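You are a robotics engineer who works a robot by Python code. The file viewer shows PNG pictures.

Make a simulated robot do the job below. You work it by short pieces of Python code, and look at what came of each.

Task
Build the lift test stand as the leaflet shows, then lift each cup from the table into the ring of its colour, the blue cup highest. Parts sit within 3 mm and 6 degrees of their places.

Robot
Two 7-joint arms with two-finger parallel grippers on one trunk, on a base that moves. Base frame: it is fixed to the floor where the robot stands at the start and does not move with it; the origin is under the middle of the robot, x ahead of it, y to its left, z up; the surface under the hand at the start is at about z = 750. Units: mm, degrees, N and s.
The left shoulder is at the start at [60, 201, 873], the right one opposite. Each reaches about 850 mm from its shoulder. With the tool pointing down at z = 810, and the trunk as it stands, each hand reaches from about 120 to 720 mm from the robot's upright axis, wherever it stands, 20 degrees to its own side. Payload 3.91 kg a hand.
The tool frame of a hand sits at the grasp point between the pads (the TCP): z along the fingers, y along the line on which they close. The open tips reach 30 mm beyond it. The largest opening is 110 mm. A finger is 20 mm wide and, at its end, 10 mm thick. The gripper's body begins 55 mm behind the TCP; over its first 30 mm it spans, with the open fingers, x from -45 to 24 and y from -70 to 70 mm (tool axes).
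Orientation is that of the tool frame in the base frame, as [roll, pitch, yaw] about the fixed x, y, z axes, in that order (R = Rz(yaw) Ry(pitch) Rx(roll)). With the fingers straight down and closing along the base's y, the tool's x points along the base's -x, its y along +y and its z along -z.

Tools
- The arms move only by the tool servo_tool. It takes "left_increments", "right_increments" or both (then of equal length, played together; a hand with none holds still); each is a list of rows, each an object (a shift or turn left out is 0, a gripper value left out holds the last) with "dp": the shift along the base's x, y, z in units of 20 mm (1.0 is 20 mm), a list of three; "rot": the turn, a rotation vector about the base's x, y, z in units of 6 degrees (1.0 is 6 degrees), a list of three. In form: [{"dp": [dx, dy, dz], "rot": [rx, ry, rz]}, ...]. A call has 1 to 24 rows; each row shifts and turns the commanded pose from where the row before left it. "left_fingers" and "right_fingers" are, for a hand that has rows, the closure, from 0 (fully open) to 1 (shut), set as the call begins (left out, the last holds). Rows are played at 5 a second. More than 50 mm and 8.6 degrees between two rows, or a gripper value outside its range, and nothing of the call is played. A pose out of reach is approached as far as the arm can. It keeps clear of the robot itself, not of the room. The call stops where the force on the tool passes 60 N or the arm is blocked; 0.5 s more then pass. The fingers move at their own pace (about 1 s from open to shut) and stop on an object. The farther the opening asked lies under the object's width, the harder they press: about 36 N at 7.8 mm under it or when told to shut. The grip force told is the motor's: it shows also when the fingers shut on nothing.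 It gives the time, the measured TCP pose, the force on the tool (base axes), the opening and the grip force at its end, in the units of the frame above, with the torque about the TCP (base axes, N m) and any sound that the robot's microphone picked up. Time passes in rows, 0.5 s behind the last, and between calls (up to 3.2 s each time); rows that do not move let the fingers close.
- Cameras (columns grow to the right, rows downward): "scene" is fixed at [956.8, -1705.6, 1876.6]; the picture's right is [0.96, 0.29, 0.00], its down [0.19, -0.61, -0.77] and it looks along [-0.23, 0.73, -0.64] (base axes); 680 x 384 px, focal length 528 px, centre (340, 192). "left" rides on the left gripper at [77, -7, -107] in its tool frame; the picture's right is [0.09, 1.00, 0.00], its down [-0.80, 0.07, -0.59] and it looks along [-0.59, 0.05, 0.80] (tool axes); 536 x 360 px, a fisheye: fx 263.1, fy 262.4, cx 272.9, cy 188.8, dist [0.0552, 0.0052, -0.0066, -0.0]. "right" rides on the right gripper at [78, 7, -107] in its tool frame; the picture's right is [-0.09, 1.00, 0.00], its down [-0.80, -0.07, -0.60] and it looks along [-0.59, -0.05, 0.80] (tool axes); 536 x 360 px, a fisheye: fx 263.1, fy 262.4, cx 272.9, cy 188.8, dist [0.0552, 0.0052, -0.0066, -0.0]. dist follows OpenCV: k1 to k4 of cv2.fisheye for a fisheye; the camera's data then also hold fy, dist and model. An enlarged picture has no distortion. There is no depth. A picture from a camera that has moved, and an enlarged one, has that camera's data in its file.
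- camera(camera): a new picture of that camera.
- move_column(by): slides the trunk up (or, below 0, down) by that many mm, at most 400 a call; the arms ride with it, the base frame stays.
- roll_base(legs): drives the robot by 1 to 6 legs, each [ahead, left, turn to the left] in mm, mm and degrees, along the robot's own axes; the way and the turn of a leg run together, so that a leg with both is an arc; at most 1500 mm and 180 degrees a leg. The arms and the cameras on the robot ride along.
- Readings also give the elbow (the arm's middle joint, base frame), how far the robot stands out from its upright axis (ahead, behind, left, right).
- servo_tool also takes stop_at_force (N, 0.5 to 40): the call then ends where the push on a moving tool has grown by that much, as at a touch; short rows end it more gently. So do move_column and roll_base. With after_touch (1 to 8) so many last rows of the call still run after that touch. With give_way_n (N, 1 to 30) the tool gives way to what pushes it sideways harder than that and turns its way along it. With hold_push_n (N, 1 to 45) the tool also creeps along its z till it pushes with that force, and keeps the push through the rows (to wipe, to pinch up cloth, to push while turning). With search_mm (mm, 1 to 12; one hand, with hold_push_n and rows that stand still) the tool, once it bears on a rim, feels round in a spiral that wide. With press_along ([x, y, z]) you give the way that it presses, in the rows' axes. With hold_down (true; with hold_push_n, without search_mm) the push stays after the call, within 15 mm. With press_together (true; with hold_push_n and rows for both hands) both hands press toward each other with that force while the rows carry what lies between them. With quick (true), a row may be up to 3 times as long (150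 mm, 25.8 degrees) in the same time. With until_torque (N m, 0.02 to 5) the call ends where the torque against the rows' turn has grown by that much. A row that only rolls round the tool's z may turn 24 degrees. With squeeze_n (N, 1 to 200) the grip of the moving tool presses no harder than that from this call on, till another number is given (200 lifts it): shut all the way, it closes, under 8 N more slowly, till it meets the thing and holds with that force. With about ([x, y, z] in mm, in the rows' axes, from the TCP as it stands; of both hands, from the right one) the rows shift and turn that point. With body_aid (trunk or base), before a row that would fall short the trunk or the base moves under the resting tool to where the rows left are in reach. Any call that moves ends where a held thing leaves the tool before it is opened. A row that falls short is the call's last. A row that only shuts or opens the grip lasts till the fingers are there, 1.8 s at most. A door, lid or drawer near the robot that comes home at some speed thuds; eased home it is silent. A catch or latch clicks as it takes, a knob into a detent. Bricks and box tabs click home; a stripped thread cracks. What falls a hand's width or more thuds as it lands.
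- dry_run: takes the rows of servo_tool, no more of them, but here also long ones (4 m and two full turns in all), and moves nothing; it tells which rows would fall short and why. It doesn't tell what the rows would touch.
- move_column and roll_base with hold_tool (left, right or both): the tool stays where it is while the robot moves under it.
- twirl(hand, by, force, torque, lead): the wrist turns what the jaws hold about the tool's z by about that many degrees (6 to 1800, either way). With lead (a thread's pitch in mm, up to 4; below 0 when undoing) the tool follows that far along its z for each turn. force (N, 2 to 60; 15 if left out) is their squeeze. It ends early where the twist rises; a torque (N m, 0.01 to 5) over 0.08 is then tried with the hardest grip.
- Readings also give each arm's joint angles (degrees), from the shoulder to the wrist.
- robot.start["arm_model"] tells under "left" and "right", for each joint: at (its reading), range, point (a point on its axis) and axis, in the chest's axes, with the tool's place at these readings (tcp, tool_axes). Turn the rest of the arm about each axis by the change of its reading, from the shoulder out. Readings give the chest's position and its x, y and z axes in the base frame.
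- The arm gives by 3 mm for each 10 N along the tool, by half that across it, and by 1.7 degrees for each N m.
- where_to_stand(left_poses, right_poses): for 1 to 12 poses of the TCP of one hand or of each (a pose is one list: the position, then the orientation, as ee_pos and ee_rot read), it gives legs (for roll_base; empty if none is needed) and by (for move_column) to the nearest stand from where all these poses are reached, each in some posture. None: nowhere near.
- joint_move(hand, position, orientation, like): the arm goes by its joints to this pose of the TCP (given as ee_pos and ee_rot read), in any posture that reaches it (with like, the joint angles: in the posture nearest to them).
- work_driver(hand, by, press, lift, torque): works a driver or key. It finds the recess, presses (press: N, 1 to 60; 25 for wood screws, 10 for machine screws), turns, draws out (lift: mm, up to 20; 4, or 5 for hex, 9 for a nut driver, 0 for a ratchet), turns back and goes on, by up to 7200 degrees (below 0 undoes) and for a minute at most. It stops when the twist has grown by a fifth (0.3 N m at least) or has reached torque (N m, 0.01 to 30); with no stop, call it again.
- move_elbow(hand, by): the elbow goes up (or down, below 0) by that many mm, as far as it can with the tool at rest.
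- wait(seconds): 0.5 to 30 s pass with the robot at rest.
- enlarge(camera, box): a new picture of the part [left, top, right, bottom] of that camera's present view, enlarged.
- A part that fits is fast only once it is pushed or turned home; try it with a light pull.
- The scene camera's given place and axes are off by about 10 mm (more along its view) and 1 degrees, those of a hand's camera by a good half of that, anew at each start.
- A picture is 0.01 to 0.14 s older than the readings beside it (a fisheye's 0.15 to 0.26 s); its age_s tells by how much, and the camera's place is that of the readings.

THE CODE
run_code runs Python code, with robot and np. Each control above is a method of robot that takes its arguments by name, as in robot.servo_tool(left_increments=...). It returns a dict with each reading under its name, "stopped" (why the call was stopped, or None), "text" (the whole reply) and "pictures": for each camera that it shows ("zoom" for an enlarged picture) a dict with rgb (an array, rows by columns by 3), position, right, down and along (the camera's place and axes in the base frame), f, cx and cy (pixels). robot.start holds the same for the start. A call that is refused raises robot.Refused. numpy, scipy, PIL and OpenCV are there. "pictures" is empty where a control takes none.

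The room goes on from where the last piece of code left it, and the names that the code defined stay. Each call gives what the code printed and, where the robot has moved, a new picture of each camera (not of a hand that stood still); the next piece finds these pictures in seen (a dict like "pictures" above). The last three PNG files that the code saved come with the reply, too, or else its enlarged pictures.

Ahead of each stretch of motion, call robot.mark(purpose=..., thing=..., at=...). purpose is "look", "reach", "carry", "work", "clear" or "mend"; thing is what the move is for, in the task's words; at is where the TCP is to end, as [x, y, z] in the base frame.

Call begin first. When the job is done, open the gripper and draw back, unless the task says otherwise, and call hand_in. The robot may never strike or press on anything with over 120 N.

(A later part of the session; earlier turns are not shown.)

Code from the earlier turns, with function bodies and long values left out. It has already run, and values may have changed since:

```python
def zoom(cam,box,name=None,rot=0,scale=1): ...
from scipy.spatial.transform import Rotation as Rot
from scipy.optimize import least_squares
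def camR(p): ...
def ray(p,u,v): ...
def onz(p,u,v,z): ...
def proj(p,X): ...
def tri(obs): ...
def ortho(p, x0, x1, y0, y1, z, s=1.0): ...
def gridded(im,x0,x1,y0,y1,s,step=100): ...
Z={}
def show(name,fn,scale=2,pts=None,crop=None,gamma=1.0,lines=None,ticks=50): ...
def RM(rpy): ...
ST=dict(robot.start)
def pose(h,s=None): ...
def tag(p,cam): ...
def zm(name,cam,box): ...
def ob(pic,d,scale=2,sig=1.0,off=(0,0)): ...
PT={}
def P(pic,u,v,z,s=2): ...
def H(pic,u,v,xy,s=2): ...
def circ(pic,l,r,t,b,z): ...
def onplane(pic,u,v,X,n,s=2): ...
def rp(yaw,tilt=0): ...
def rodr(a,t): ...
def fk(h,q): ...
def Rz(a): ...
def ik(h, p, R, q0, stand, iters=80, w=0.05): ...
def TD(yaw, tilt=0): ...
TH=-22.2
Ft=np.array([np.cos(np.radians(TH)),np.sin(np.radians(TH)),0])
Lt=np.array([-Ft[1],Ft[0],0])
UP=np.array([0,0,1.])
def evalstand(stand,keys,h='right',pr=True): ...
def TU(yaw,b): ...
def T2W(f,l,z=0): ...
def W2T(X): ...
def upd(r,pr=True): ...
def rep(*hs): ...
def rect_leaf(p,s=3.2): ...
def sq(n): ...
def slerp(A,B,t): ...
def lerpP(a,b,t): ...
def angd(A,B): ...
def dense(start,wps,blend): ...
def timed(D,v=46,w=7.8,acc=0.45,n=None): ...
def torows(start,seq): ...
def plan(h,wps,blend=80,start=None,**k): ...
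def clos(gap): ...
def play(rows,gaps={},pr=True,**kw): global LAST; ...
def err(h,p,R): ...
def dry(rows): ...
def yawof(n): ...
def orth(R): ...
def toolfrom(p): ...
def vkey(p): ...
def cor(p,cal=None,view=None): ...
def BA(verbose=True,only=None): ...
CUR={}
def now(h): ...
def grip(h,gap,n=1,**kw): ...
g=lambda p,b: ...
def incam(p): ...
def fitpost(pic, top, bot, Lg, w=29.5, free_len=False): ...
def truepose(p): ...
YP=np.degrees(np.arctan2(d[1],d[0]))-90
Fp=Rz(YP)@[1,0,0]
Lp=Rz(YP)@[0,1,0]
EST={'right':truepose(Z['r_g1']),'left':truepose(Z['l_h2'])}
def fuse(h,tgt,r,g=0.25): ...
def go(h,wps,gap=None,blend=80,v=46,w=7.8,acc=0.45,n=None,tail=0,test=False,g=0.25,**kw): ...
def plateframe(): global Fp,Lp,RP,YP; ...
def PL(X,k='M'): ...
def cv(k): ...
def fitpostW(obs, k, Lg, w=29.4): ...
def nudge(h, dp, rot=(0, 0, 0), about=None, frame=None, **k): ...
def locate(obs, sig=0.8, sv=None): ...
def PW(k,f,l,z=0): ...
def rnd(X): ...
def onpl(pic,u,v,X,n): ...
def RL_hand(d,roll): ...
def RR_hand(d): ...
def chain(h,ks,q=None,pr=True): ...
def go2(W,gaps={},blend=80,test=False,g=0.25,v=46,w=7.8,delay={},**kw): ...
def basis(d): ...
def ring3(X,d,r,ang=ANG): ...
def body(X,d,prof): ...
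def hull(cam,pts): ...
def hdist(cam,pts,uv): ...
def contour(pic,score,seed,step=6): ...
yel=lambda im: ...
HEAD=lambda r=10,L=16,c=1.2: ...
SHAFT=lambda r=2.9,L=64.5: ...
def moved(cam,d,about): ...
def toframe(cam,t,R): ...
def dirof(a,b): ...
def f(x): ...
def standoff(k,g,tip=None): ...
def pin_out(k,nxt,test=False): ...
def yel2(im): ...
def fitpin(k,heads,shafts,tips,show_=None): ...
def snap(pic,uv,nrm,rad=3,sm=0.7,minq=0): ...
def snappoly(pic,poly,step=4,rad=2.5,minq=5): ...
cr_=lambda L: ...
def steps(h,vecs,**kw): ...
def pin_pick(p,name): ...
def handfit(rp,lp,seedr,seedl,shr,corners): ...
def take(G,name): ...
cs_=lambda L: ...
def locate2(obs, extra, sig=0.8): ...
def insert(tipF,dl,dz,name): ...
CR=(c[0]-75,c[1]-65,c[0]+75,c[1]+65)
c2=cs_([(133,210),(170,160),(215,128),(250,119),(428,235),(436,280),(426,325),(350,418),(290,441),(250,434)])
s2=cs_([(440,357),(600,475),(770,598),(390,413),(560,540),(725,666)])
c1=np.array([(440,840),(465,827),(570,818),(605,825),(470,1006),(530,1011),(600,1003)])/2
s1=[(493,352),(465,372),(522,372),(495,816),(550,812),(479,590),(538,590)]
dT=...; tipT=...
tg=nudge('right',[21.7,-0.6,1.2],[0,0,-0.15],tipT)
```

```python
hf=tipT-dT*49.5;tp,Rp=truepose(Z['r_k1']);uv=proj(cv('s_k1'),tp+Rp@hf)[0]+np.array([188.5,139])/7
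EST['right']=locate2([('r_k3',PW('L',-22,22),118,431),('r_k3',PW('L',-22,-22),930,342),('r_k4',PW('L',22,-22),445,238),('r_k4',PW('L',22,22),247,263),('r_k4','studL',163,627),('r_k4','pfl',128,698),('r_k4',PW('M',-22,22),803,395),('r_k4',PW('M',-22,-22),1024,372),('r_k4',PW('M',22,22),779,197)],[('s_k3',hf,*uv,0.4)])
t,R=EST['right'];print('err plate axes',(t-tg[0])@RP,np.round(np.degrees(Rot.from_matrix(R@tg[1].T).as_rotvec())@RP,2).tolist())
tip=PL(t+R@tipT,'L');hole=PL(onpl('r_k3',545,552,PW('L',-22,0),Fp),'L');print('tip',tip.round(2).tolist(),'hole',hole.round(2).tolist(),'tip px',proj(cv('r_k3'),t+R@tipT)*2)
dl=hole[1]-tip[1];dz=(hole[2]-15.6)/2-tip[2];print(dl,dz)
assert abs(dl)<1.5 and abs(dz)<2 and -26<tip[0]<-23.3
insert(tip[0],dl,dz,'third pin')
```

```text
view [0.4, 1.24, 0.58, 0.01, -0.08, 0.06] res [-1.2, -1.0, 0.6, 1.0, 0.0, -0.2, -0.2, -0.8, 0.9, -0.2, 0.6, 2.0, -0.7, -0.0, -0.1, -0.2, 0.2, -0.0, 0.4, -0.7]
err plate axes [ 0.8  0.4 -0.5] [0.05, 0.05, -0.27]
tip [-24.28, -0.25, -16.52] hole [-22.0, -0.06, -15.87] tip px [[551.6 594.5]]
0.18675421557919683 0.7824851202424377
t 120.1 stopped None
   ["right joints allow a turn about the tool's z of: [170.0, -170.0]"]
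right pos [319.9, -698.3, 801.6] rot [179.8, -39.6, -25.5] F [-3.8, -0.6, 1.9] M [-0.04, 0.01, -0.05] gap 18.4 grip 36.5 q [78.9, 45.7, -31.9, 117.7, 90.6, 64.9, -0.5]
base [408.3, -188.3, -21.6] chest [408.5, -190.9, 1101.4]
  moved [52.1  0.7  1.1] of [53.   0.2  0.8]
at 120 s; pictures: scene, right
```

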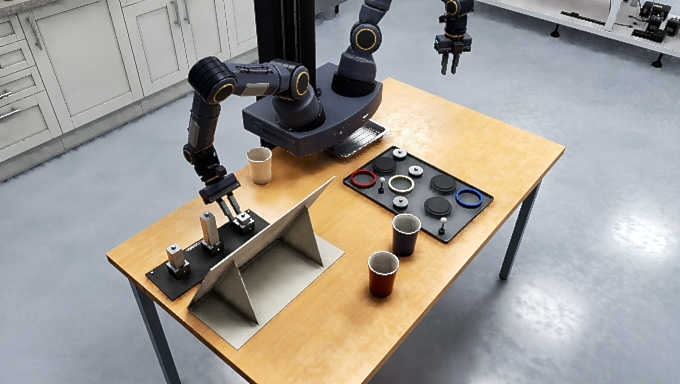

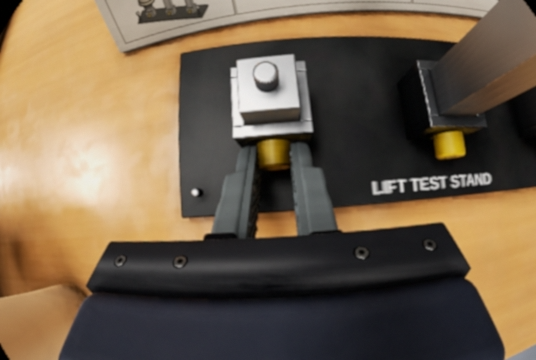

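```python
robot.mark(purpose='clear',thing='third pin',at=rnd(EST['right'][0]))
grip('right',33)
b1=PT['ball1'].copy();YB=TH+25;t,R=EST['right'];Rb=TD(YB)
wps=[(t-R[:,2]*60+UP*25,R,45),(T2W(640,-420,960),slerp(R,Rb,0.55),100),(np.array([*(b1-Ft*10)[:2],930]),Rb,60),(np.array([*b1[:2],850]),Rb)]
chain('right',[(str(i),*s) for i,s in enumerate(plan('right',wps,start=EST['right'])[1][1::3])])
go('right',wps,test=True)
```

```text
t 120.9 stopped None
   ["right joints allow a turn about the tool's z of: [170.0, -170.0]"]
right pos [321.4, -698.4, 799.7] rot [179.9, -39.7, -25.0] F [1.1, -0.8, -0.2] M [0.02, 0.0, 0.01] gap 33.2 grip 0.1 q [78.8, 45.8, -31.9, 117.6, 90.4, 64.9, -0.6]
base [408.3, -188.2, -21.6] chest [408.7, -190.8, 1101.3]
   right 0      err   0.0 margin  33 [ 78.  41. -37. 119.  85.  68.   3.] elbow [ 557. -510. 1268.] wrist [ 411. -517.  993.]
   right 1      err   0.0 margin  20 [ 70.  26. -45. 132.  86.  62.  20.] elbow [ 564. -455. 1339.] wrist [ 430. -467. 1057.]
   right 2      err   0.0 margin   8 [ 54.  13. -48. 144.  97.  44.  39.] elbow [ 555. -390. 1390.] wrist [ 481. -421. 1089.]
   right 3      err   0.0 margin   1 [ 52.  -3. -26. 151. 125.  16.  47.] elbow [ 500. -322. 1423.] wrist [ 540. -378. 1119.]
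   right 4      err  15.6 margin   0 [115. -18.  62. 152. 121.   5. 104.] elbow [ 554. -239. 1436.] wrist [ 610. -336. 1145.]
   right 5      err   0.0 margin   4 [117. -21. 101. 148. 142. -16. 139.] elbow [ 563. -227. 1435.] wrist [ 679. -258. 1147.]
   right 6      err   5.6 margin   0 [129. -29. 136. 135. 164. -26. 160.] elbow [ 613. -200. 1423.] wrist [ 750. -176. 1144.]
   right 7      err  61.8 margin   0 [129. -44. 147. 121. 164. -25. 172.] elbow [ 657. -129. 1392.] wrist [ 802.  -84. 1119.]
25 rows: right hand would fall short: row 6, 7, 8, 9, 10, 11, 12, 13 (row 6: joint 4 at its end (1 is at the shoulder); short by 10.0 mm and 4.0 degrees; another posture of the arm reaches the last pose; with body_aid the robot looks for a place from which the rows are in reach)
at 121 s; pictures: scene, right
```

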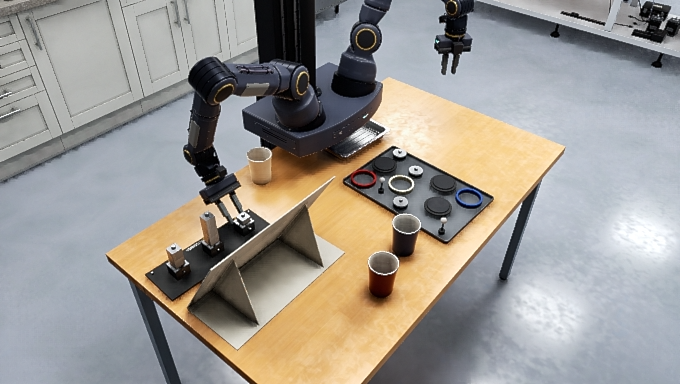

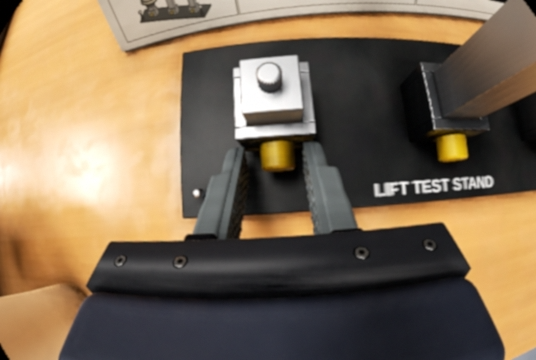

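```python
YB=TH-80;Rb=TD(YB)
wps=[(t-R[:,2]*45+UP*35,R,45),(T2W(640,-480,935),TD(TH-140,-8),90),(T2W(750,-300,935),TD(TH-105),100),(np.array([*(b1-Lt*10)[:2],915]),Rb,50),(np.array([*b1[:2],850]),Rb)]
chain('right',[(str(i),*s) for i,s in enumerate(plan('right',wps,start=EST['right'])[1][1::2])])
go('right',wps,test=True)
```

```text
right 0      err   0.0 margin  33 [ 78.  40. -37. 119.  84.  67.   4.] elbow [ 559. -507. 1273.] wrist [ 415. -518.  996.]
   right 1      err   0.0 margin  28 [ 64.  26. -45. 124.  71.  57.   9.] elbow [ 578. -449. 1340.] wrist [ 455. -520. 1063.]
   right 2      err   0.0 margin  26 [ 48.  17. -47. 126.  57.  43.  20.] elbow [ 580. -400. 1379.] wrist [ 517. -517. 1096.]
   right 3      err   0.0 margin  24 [ 29.  11. -50. 128.  33.  33.  41.] elbow [ 568. -362. 1403.] wrist [ 583. -498. 1122.]
   right 4      err   0.0 margin  21 [  6.   8. -54. 131.   6.  28.  68.] elbow [ 558. -338. 1414.] wrist [ 648. -450. 1137.]
   right 5      err   0.0 margin  17 [-19.  13. -57. 135.  -5.  26.  85.] elbow [ 582. -309. 1420.] wrist [ 705. -370. 1140.]
   right 6      err   0.0 margin  18 [-36.  25. -55. 134.   4.  25.  85.] elbow [ 625. -245. 1418.] wrist [ 753. -284. 1136.]
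   right 7      err   0.0 margin  23 [-46.  36. -49. 129.  14.  27.  81.] elbow [ 649. -176. 1406.] wrist [ 789. -199. 1128.]
   right 8      err   0.0 margin  31 [-48.  49. -40. 121.  23.  26.  77.] elbow [ 680. -117. 1375.] wrist [ 816. -126. 1094.]
   right 9      err   0.0 margin  32 [-44.  56. -36. 120.  30.  20.  72.] elbow [ 709. -101. 1347.] wrist [ 817. -117. 1055.]
20 rows: every row is in reach
at 121 s; pictures: scene
```

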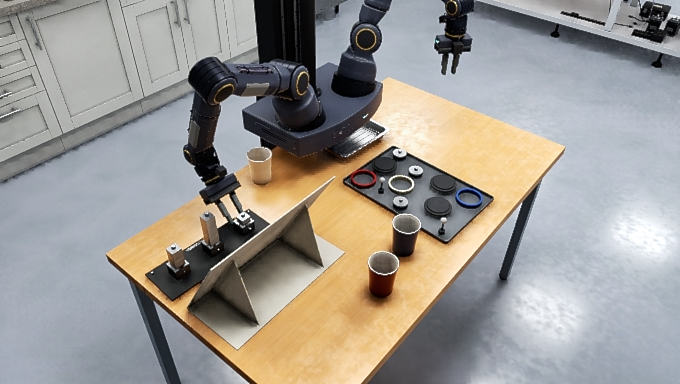

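```python
robot.mark(purpose='reach',thing='first ball marker',at=rnd([*b1[:2],789]))
go('right',wps)
```

```text
t 125.4 stopped None
   ["right joints allow a turn about the tool's z of: [130.0, -330.0]"]
right pos [715.5, -416.4, 849.2] rot [180.0, 0.0, 77.9] F [-0.1, 0.3, 0.0] M [0.0, -0.01, 0.04] gap 33.2 grip 0.2 q [-34.8, 51.3, -23.8, 119.5, -1.6, 18.2, 100.4]
base [408.2, -188.3, -21.6] chest [410.8, -189.4, 1100.5]
  err [ 3.3  0.  -0.8] [-0.0, -0.0, 0.1]
at 125 s; pictures: scene, right
```

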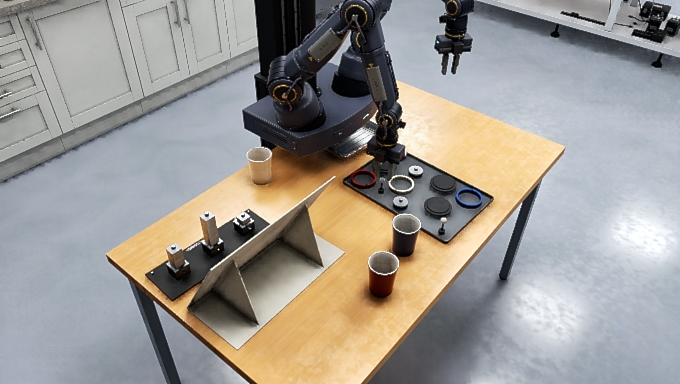

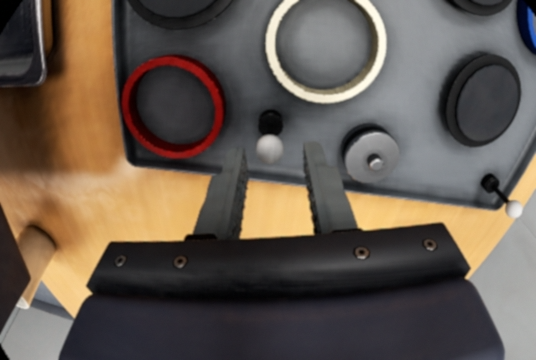

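```python
print(now('right')[0])
zm('r_m1','right',[170,30,400,200]);show('r_m1','a.png',2,gamma=0.7)
zm('s_m1','scene',[135,200,275,296]);show('s_m1','c.png',2,gamma=0.7)
```

```text
[ 715.7 -417.6  849.9]
at 125 s; pictures: a.png, c.png
```

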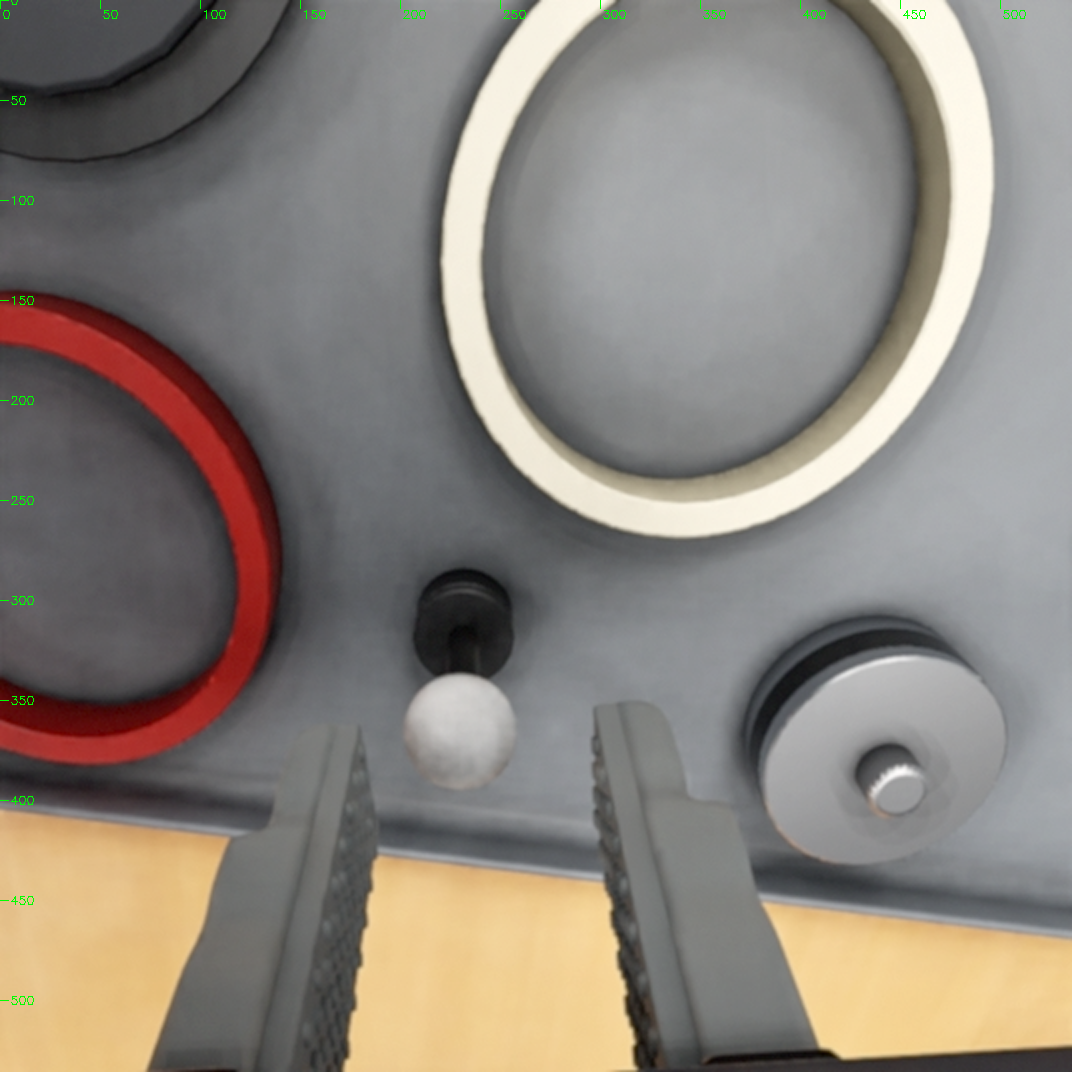

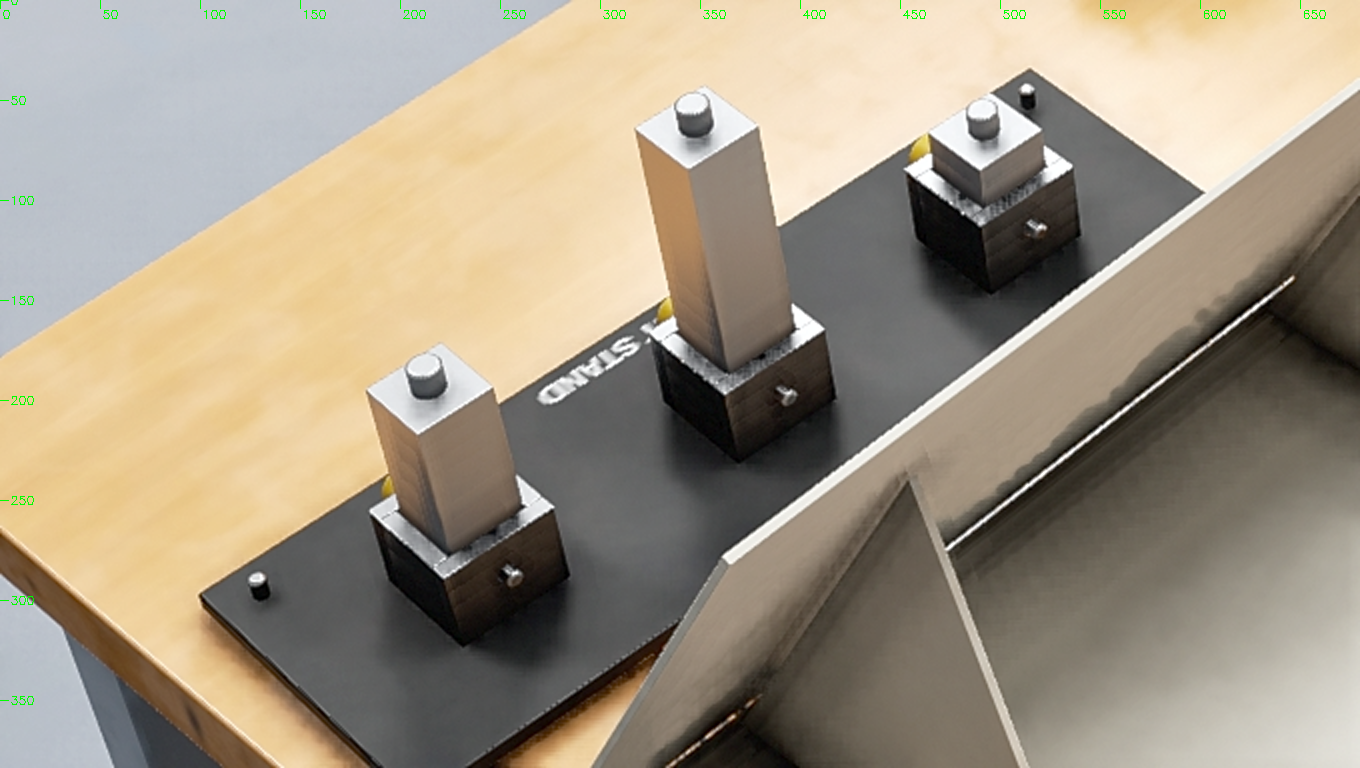

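```python
EST['right']=locate([('r_m1','ball1',460,731),('r_m1','cellC',898,791)])
c=cv('r_m1');print('foot top',H('r_m1',464,633,b1),np.linalg.norm(onz(c,414/2,635/2,768.5)-onz(c,514/2,628/2,768.5)),'ball',np.linalg.norm(onz(c,403/2,735/2,806)-onz(c,517/2,727/2,806)))
print(EST['right'][0])
go('right',[(np.array([*b1[:2],825]),Rb),(np.array([*b1[:2],789]),Rb)],blend=15,v=25,g=0.3)
grip('right',0,squeeze_n=25)
```

```text
view [0.01, 0.39, 0.06, 0.02, 0.0, 0.04] res [-0.3, 0.4, 0.3, -0.6]
foot top [ 712.6 -416.6  766. ] 19.406351883560976 ball 18.904111411667415
[ 715.7 -417.2  849.9]
t 127.4 stopped None
   ["right joints allow a turn about the tool's z of: [140.0, -340.0]"]
right pos [710.5, -415.5, 790.6] rot [-179.9, 0.1, 77.9] F [0.1, 0.4, -0.7] M [0.02, 0.0, 0.06] gap 33.2 grip 0.1 q [-30.3, 61.5, -21.6, 117.9, -0.4, 8.9, 99.3]
base [408.2, -188.3, -21.6] chest [411.0, -189.4, 1100.5]
  err [-1.7  0.9  1.6] [-0.08, 0.12, 0.1]
t 129.0 stopped None
   ["right joints allow a turn about the tool's z of: [140.0, -340.0]"]
right pos [710.4, -416.0, 791.0] rot [180.0, 0.3, 77.9] F [-0.8, -0.8, 0.7] M [0.04, 0.04, 0.03] gap 18.8 grip 20.7 q [-30.6, 61.6, -21.9, 117.9, -0.3, 8.9, 99.4]
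base [408.3, -188.3, -21.6] chest [411.0, -189.4, 1100.5]
at 129 s; pictures: scene, right
```

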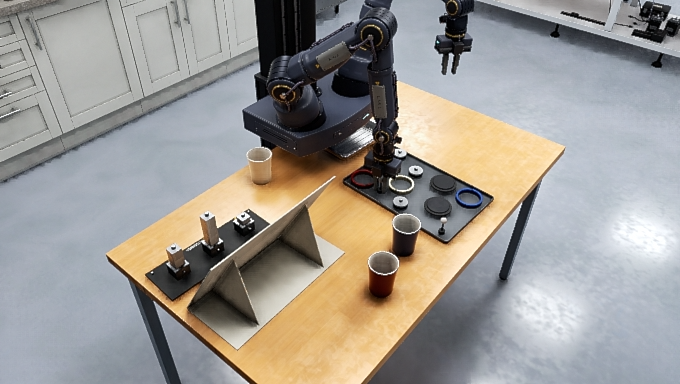

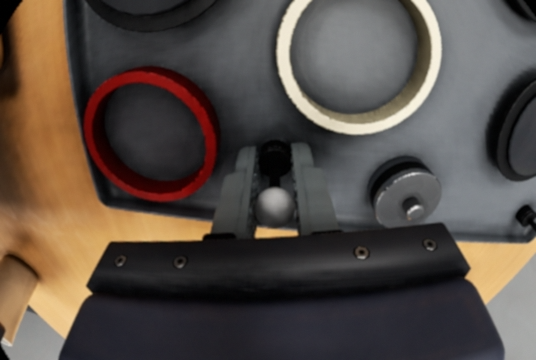

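```python
print(now('right')[0])
zm('r_m2','right',[225,125,325,240]);show('r_m2','a.png',2,gamma=0.6)
zm('r_m3','right',[170,60,440,240]);show('r_m3','b.png',2,gamma=0.7)
```

```text
[ 709.9 -415.9  790.1]
at 129 s; pictures: a.png, b.png
```

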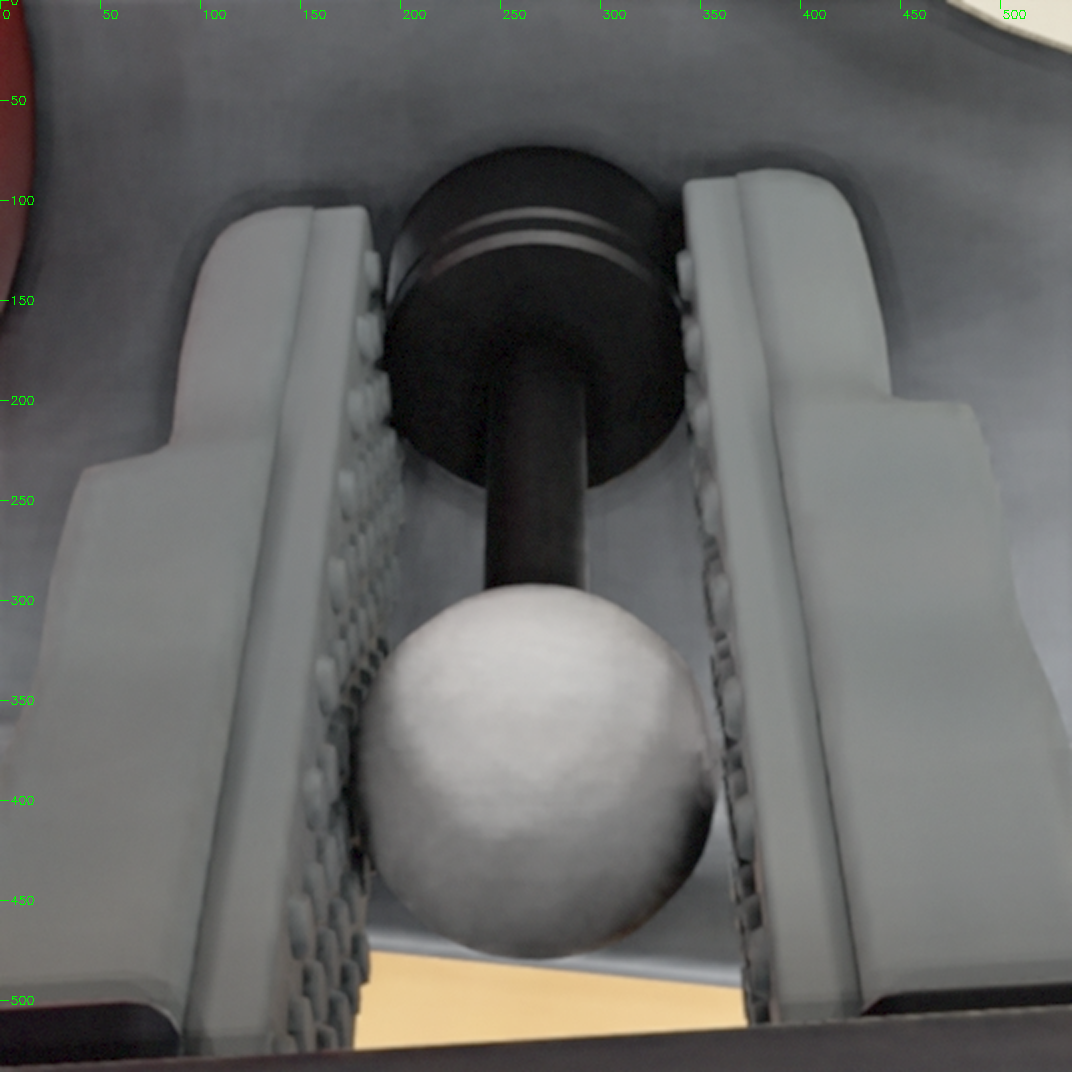

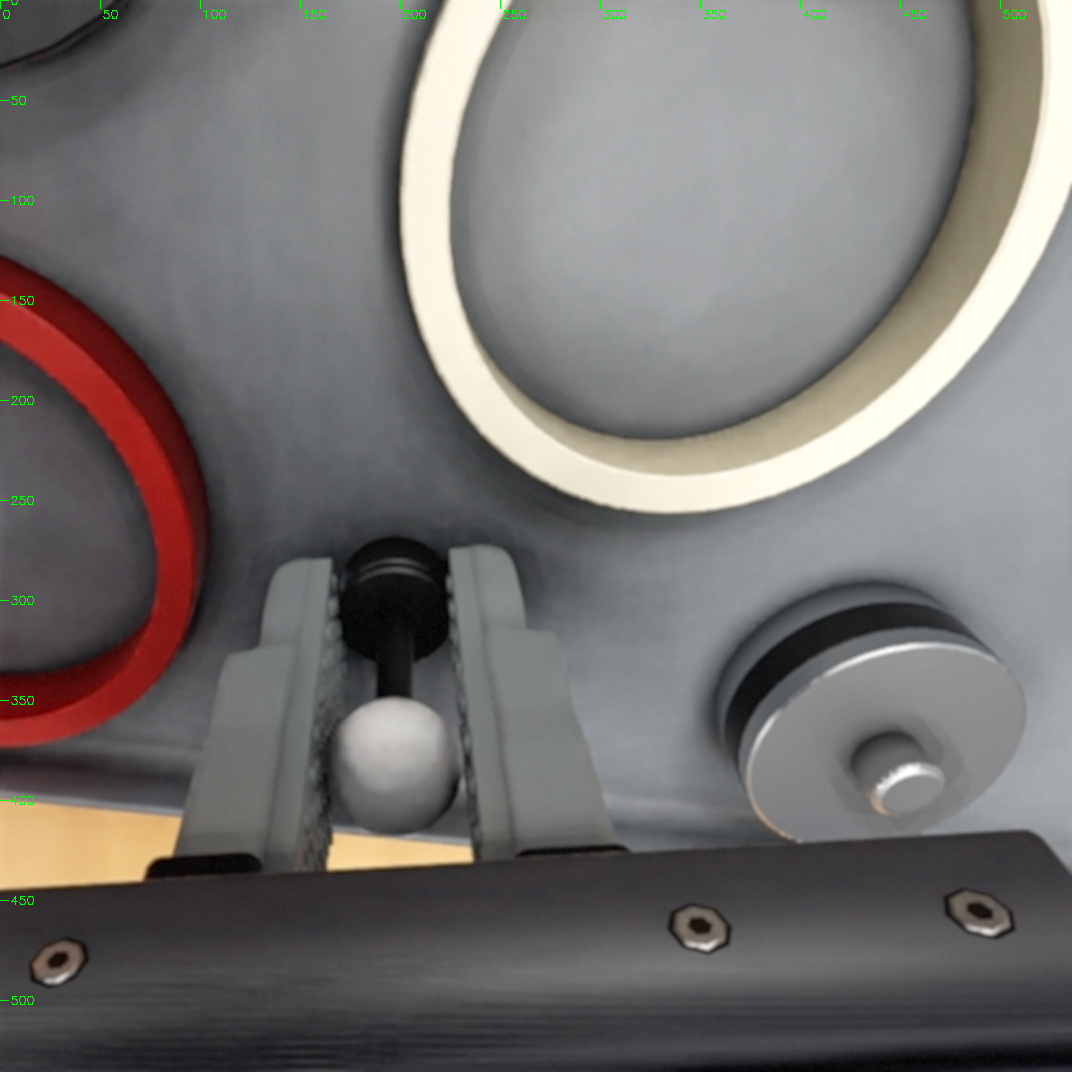

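```python
def sphere(C,r):
    return np.vstack([ring3(C+np.array([0,0,r*np.sin(a)]),np.array([0,0,1.]),r*np.cos(a)) for a in np.linspace(-1.5,1.5,41)])
def fitmarker(pic,ball,foot,z0):
    ci=incam(Z[pic]);ball=np.array(ball)/2;foot=np.array(foot)/2
    def geo(x): return sphere(x[:3]-[0,0,52.3],x[3]),body(x[:3],np.array([0,0,-1.]),[(0,x[4]-.6),(.6,x[4]),(x[5]-.6,x[4]),(x[5],x[4]-.6)])
    def f(x):
        a,b=geo(x);return np.concatenate([hdist(ci,a,ball),hdist(ci,b,foot),[(x[2]-z0)/.7,(x[3]-9.45)/.08,(x[4]-9.8)/.15,(x[5]-13)/1]])
    s=least_squares(f,[0,0,z0,9.45,9.8,13]);print('foot bottom in tool',np.round(s.x,2).tolist(),np.round(s.fun,1).tolist());return s.x[:3]
tz=(EST['right'][0][2]+CUR['right'][0][2]+ST['right_ee_pos'][2])/3
mb=fitmarker('r_m2',[(536,584),(400,655),(715,780),(536,958),(400,893),(670,890),(660,640)],[(537,146),(440,185),(635,180),(440,470),(635,470),(687,360),(386,360)],tz-754)
EST['right']=(np.array([b1[0],b1[1],754])-Rb@np.array([mb[0],0,mb[2]])+Rb[:,1]*((CUR['right'][0]-b1)@Rb[:,1])*0.7,Rb);print(EST['right'][0])
R1=TD(YP-90);STUDTOP=PT['studL'][2]
hov=PT['studL']+[0,0,8]-R1@mb;t0=EST['right'][0]
robot.mark(purpose='carry',thing='first ball marker',at=rnd(hov-[0,0,17]))
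wps=[(t0+[0,0,100],Rb,45),(T2W(700,-310,910),TD(TH-86),110),(hov+[0,0,75],R1,50),(hov,R1)]
go('right',wps,test=True)
```

```text
foot bottom in tool [0.09, -0.13, 36.92, 9.32, 9.77, 13.96] [2.3, -1.5, -1.9, 2.0, 0.3, -2.1, -1.2, 0.9, -1.9, 1.5, -0.6, 0.9, 0.2, -1.0, 1.0, -1.7, -0.2, 1.0]
[ 710.6 -416.2  790.9]
15 rows: every row is in reach
at 129 s; pictures: scene
```

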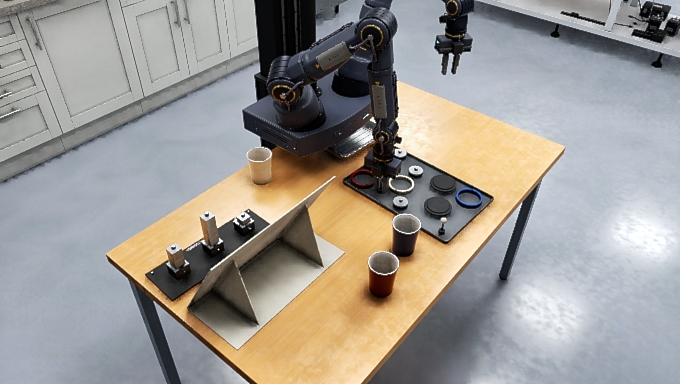

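```python
go('right',wps)
```

```text
t 132.5 stopped None
   ["right joints allow a turn about the tool's z of: [240.0, -350.0]"]
right pos [345.4, -652.2, 811.1] rot [179.7, 0.2, 64.8] F [0.3, 0.0, -1.0] M [0.03, -0.03, 0.01] gap 18.9 grip 21.2 q [72.8, 28.3, -7.7, 131.6, 26.7, 0.4, -12.0]
base [408.2, -188.3, -21.6] chest [408.9, -189.7, 1101.0]
  err [-0.6 -1.6 -2.7] [-0.31, -0.19, 0.02]
at 132 s; pictures: scene, right
```

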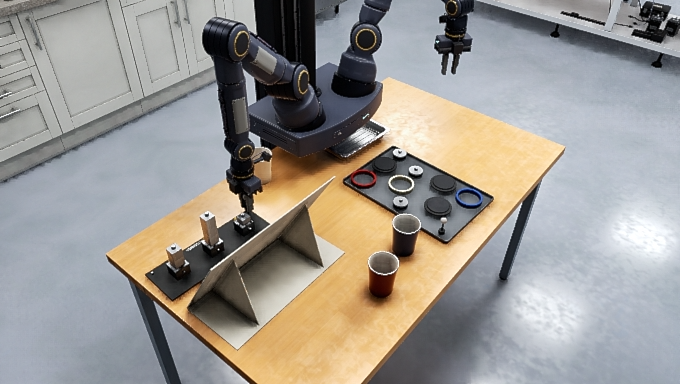

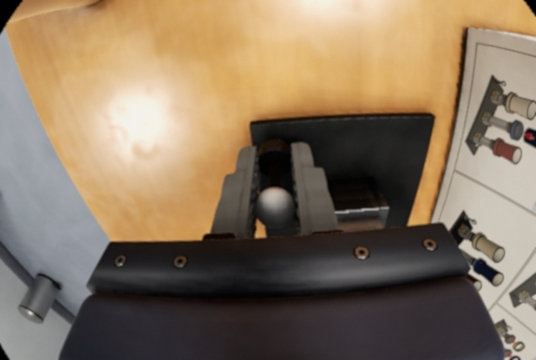

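```python
print(now('right')[0],hov)
zm('r_m4','right',[190,90,440,240]);show('r_m4','a.png',2,gamma=0.6)
zm('s_m4','scene',[190,178,304,242]);show('s_m4','c.png',2,gamma=0.6)
```

```text
[ 344.9 -650.8  811.2] [ 346.  -650.6  813.8]
at 132 s; pictures: a.png, c.png
```

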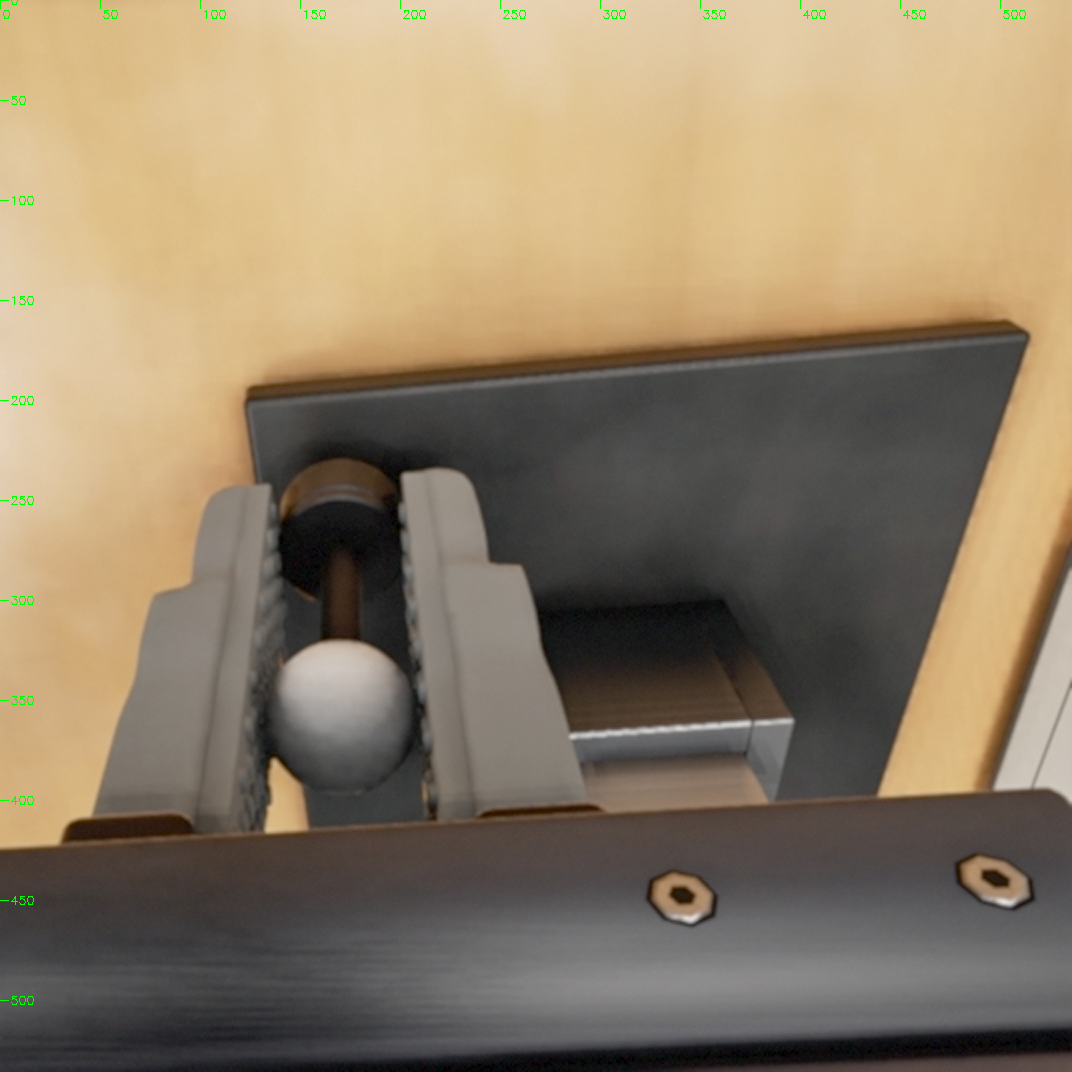

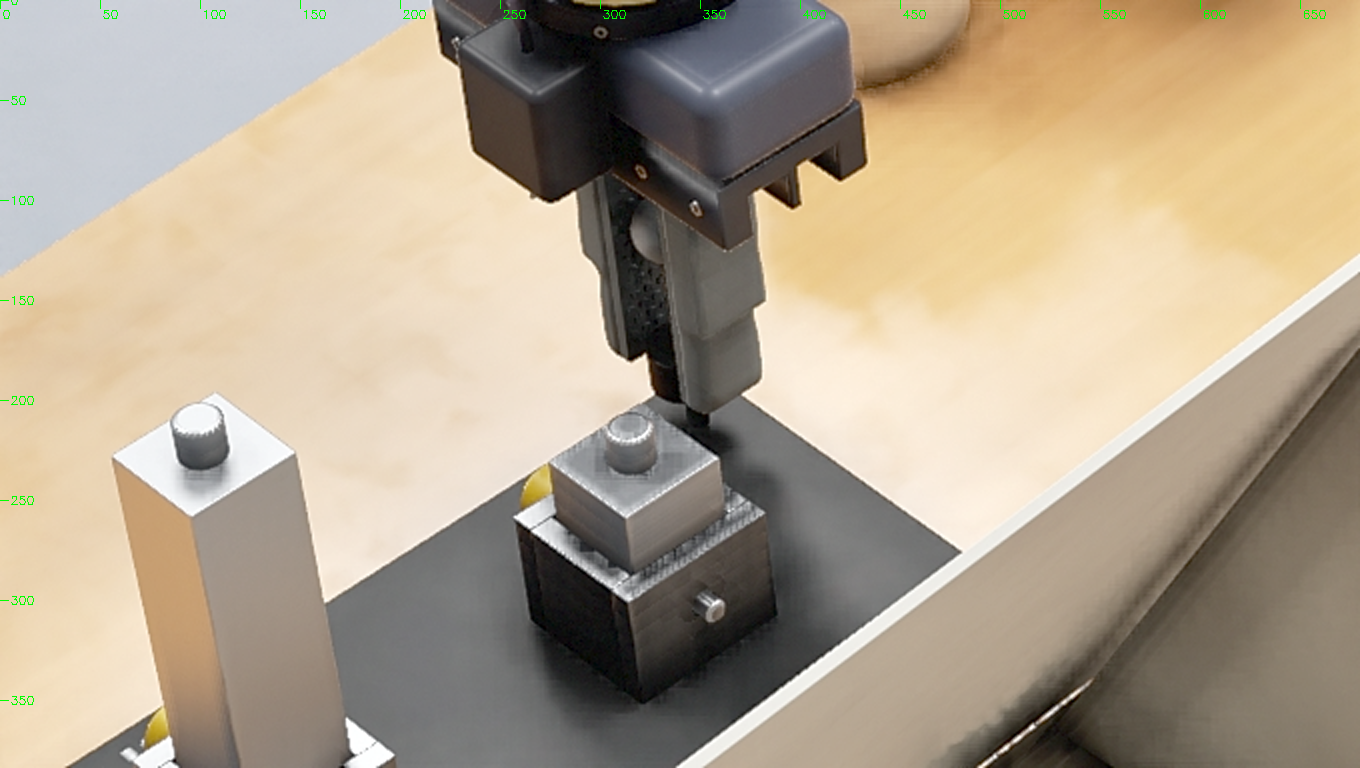

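```python
for n in('pfl','pfr','pbr','studL','studR'): print(n,PL(PT[n]).round(2).tolist())
PT['pbl']=PW('M',64.5,184.3,PL(PT['pfl'])[2])
EST['right']=locate([('r_m4','pfl',246,402),('r_m4','pbl',1029,335),('r_m4',PW('L',22,22),795,718)])
t,R=EST['right'];fb=t+R@mb;print('foot - stud top',((fb-PT['studL'])@RP).round(2).tolist(),'tilt',np.round(np.degrees(Rot.from_matrix(R@R1.T).as_rotvec())@RP,2).tolist())
cl=lambda a:np.vstack([a,a[:1]])
c=cv('s_m4');g=ST['right_finger_gap']/2+.9
show('s_m4','c.png',7,crop=(285,150,400,240),gamma=0.5,ticks=20,lines=[cl(hull(c,body(fb,-R[:,2],[(0,9.2),(.6,9.8),(13.5,9.8)]))[1]),cl(hull(c,body(PT['studL'],-UP,[(0,2.6),(1,3.6),(9,3.6)]))[1]),proj(c,[t+R@q for q in([-10,-g,10],[-10,-g,30],[10,-g,30])]),proj(c,[t+R@q for q in([-10,g,10],[-10,g,30],[10,g,30])])])
show('r_m4','a.png',5,crop=(110,190,240,320),gamma=0.5,ticks=20,lines=[cl(hull(cv('r_m4'),body(fb,-R[:,2],[(0,9.2),(.6,9.8),(13.3,9.8),(13.9,9.2)]))[1]),cl(hull(cv('r_m4'),body(PT['studL'],-UP,[(0,2.6),(1,3.6),(9,3.6)]))[1])])
```

```text
pfl [-64.54, 184.14, -36.74]
pfr [-64.54, -184.21, -36.83]
pbr [64.58, -184.44, -36.67]
studL [-48.25, 169.86, -27.6]
studR [-48.16, -169.88, -27.52]
view [-0.72, 0.54, -0.35, 0.02, 0.0, 0.01] res [0.2, 0.0, 0.1, -0.5, -0.6, 0.4]
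foot - stud top [-1.62, -0.51, 4.98] tilt [-0.06, -0.39, 0.03]
at 132 s; pictures: c.png, a.png
```

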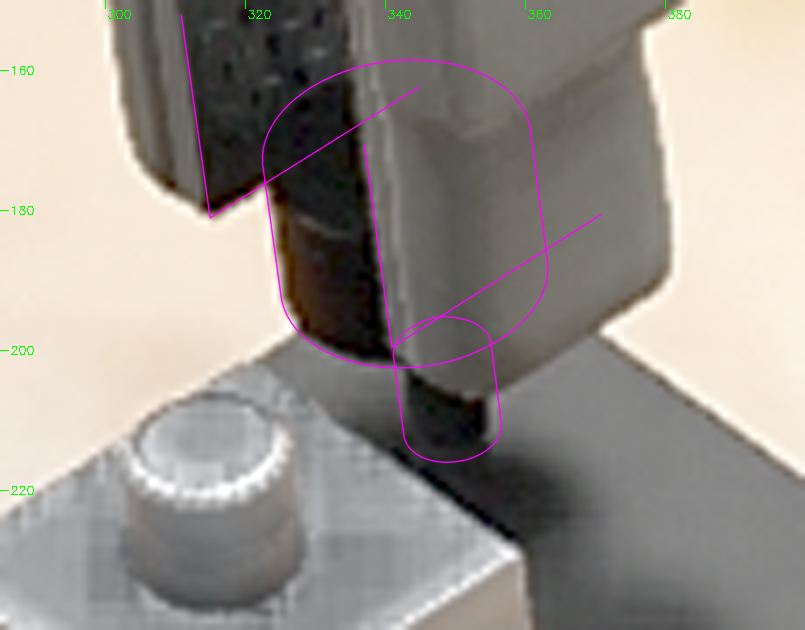

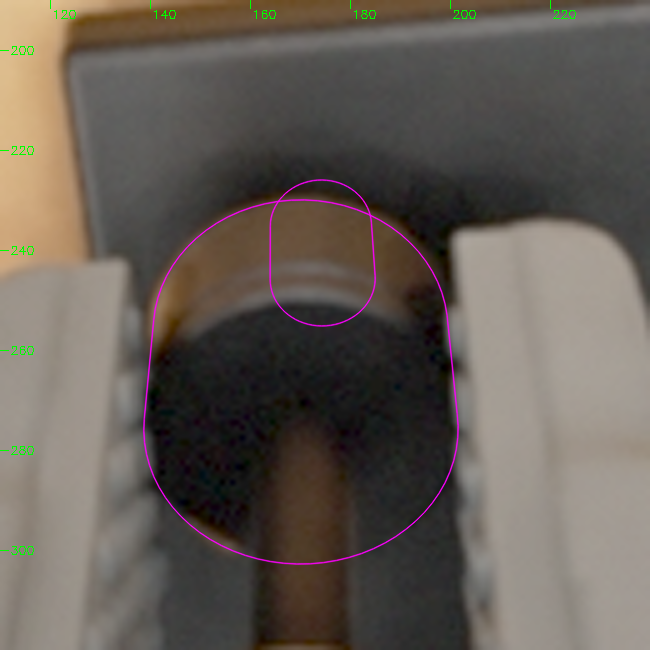

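```python
def lower(dF,dL,gap,depth,over=1.5,f=5,step=2.0,**kw):
    a=max(gap-1.8,0.5);c=Fp*dF+Lp*dL
    n=int(np.ceil((gap-a+depth+over)/step))
    vec=[c*0.7-UP*a*0.45,c*0.3-UP*a*0.55]+[-UP*(gap-a+depth+over)/n]*n
    return steps('right',vec,stop_at_force=f,**kw)
lower(1.6,0.5,5,9.1)
```

```text
t 134.3 stopped stopped in row 6 (right hand): the force on the tool changed by as much as was asked; the commanded pose now lies on the row's line, as far along as the tool got
   ["right joints allow a turn about the tool's z of: [250.0, -280.0]", "stopped in row 6 (right hand): the force on the tool changed by as much as was asked; the commanded pose now lies on the row's line, as far along as the tool got"]
right pos [346.0, -651.2, 804.4] rot [179.7, 0.2, 64.8] F [0.1, -0.1, 0.4] M [-0.01, -0.01, 0.0] gap 18.9 grip 20.8 q [73.5, 29.7, -6.5, 131.2, 26.7, -0.8, -11.8]
base [408.3, -188.3, -21.6] chest [408.9, -189.7, 1101.0]
  moved [ 2.1 -0.1 -6.4] of [  1.6   0.5 -15.6]
at 134 s; pictures: scene, right
```

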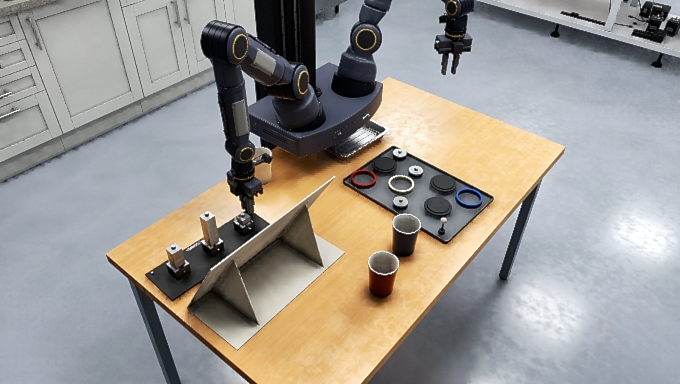

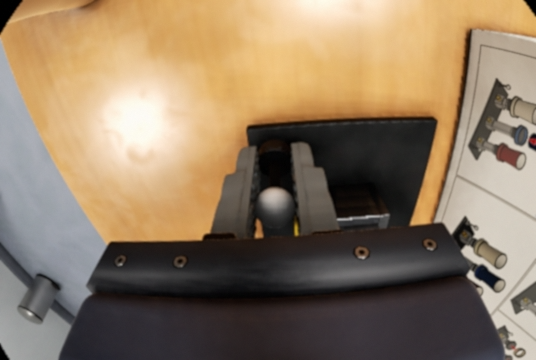

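```python
print(now('right')[0])
zm('r_m5','right',[190,90,440,240]);show('r_m5','a.png',2,gamma=0.6)
zm('s_m5','scene',[190,178,304,242]);show('s_m5','c.png',7,crop=(285,150,400,240),gamma=0.5,ticks=20)
zm('r_m6','right',[225,110,325,240]);show('r_m6','b.png',2,gamma=0.5)
```

```text
[ 346.7 -651.5  802.5]
at 134 s; pictures: a.png, c.png, b.png
```

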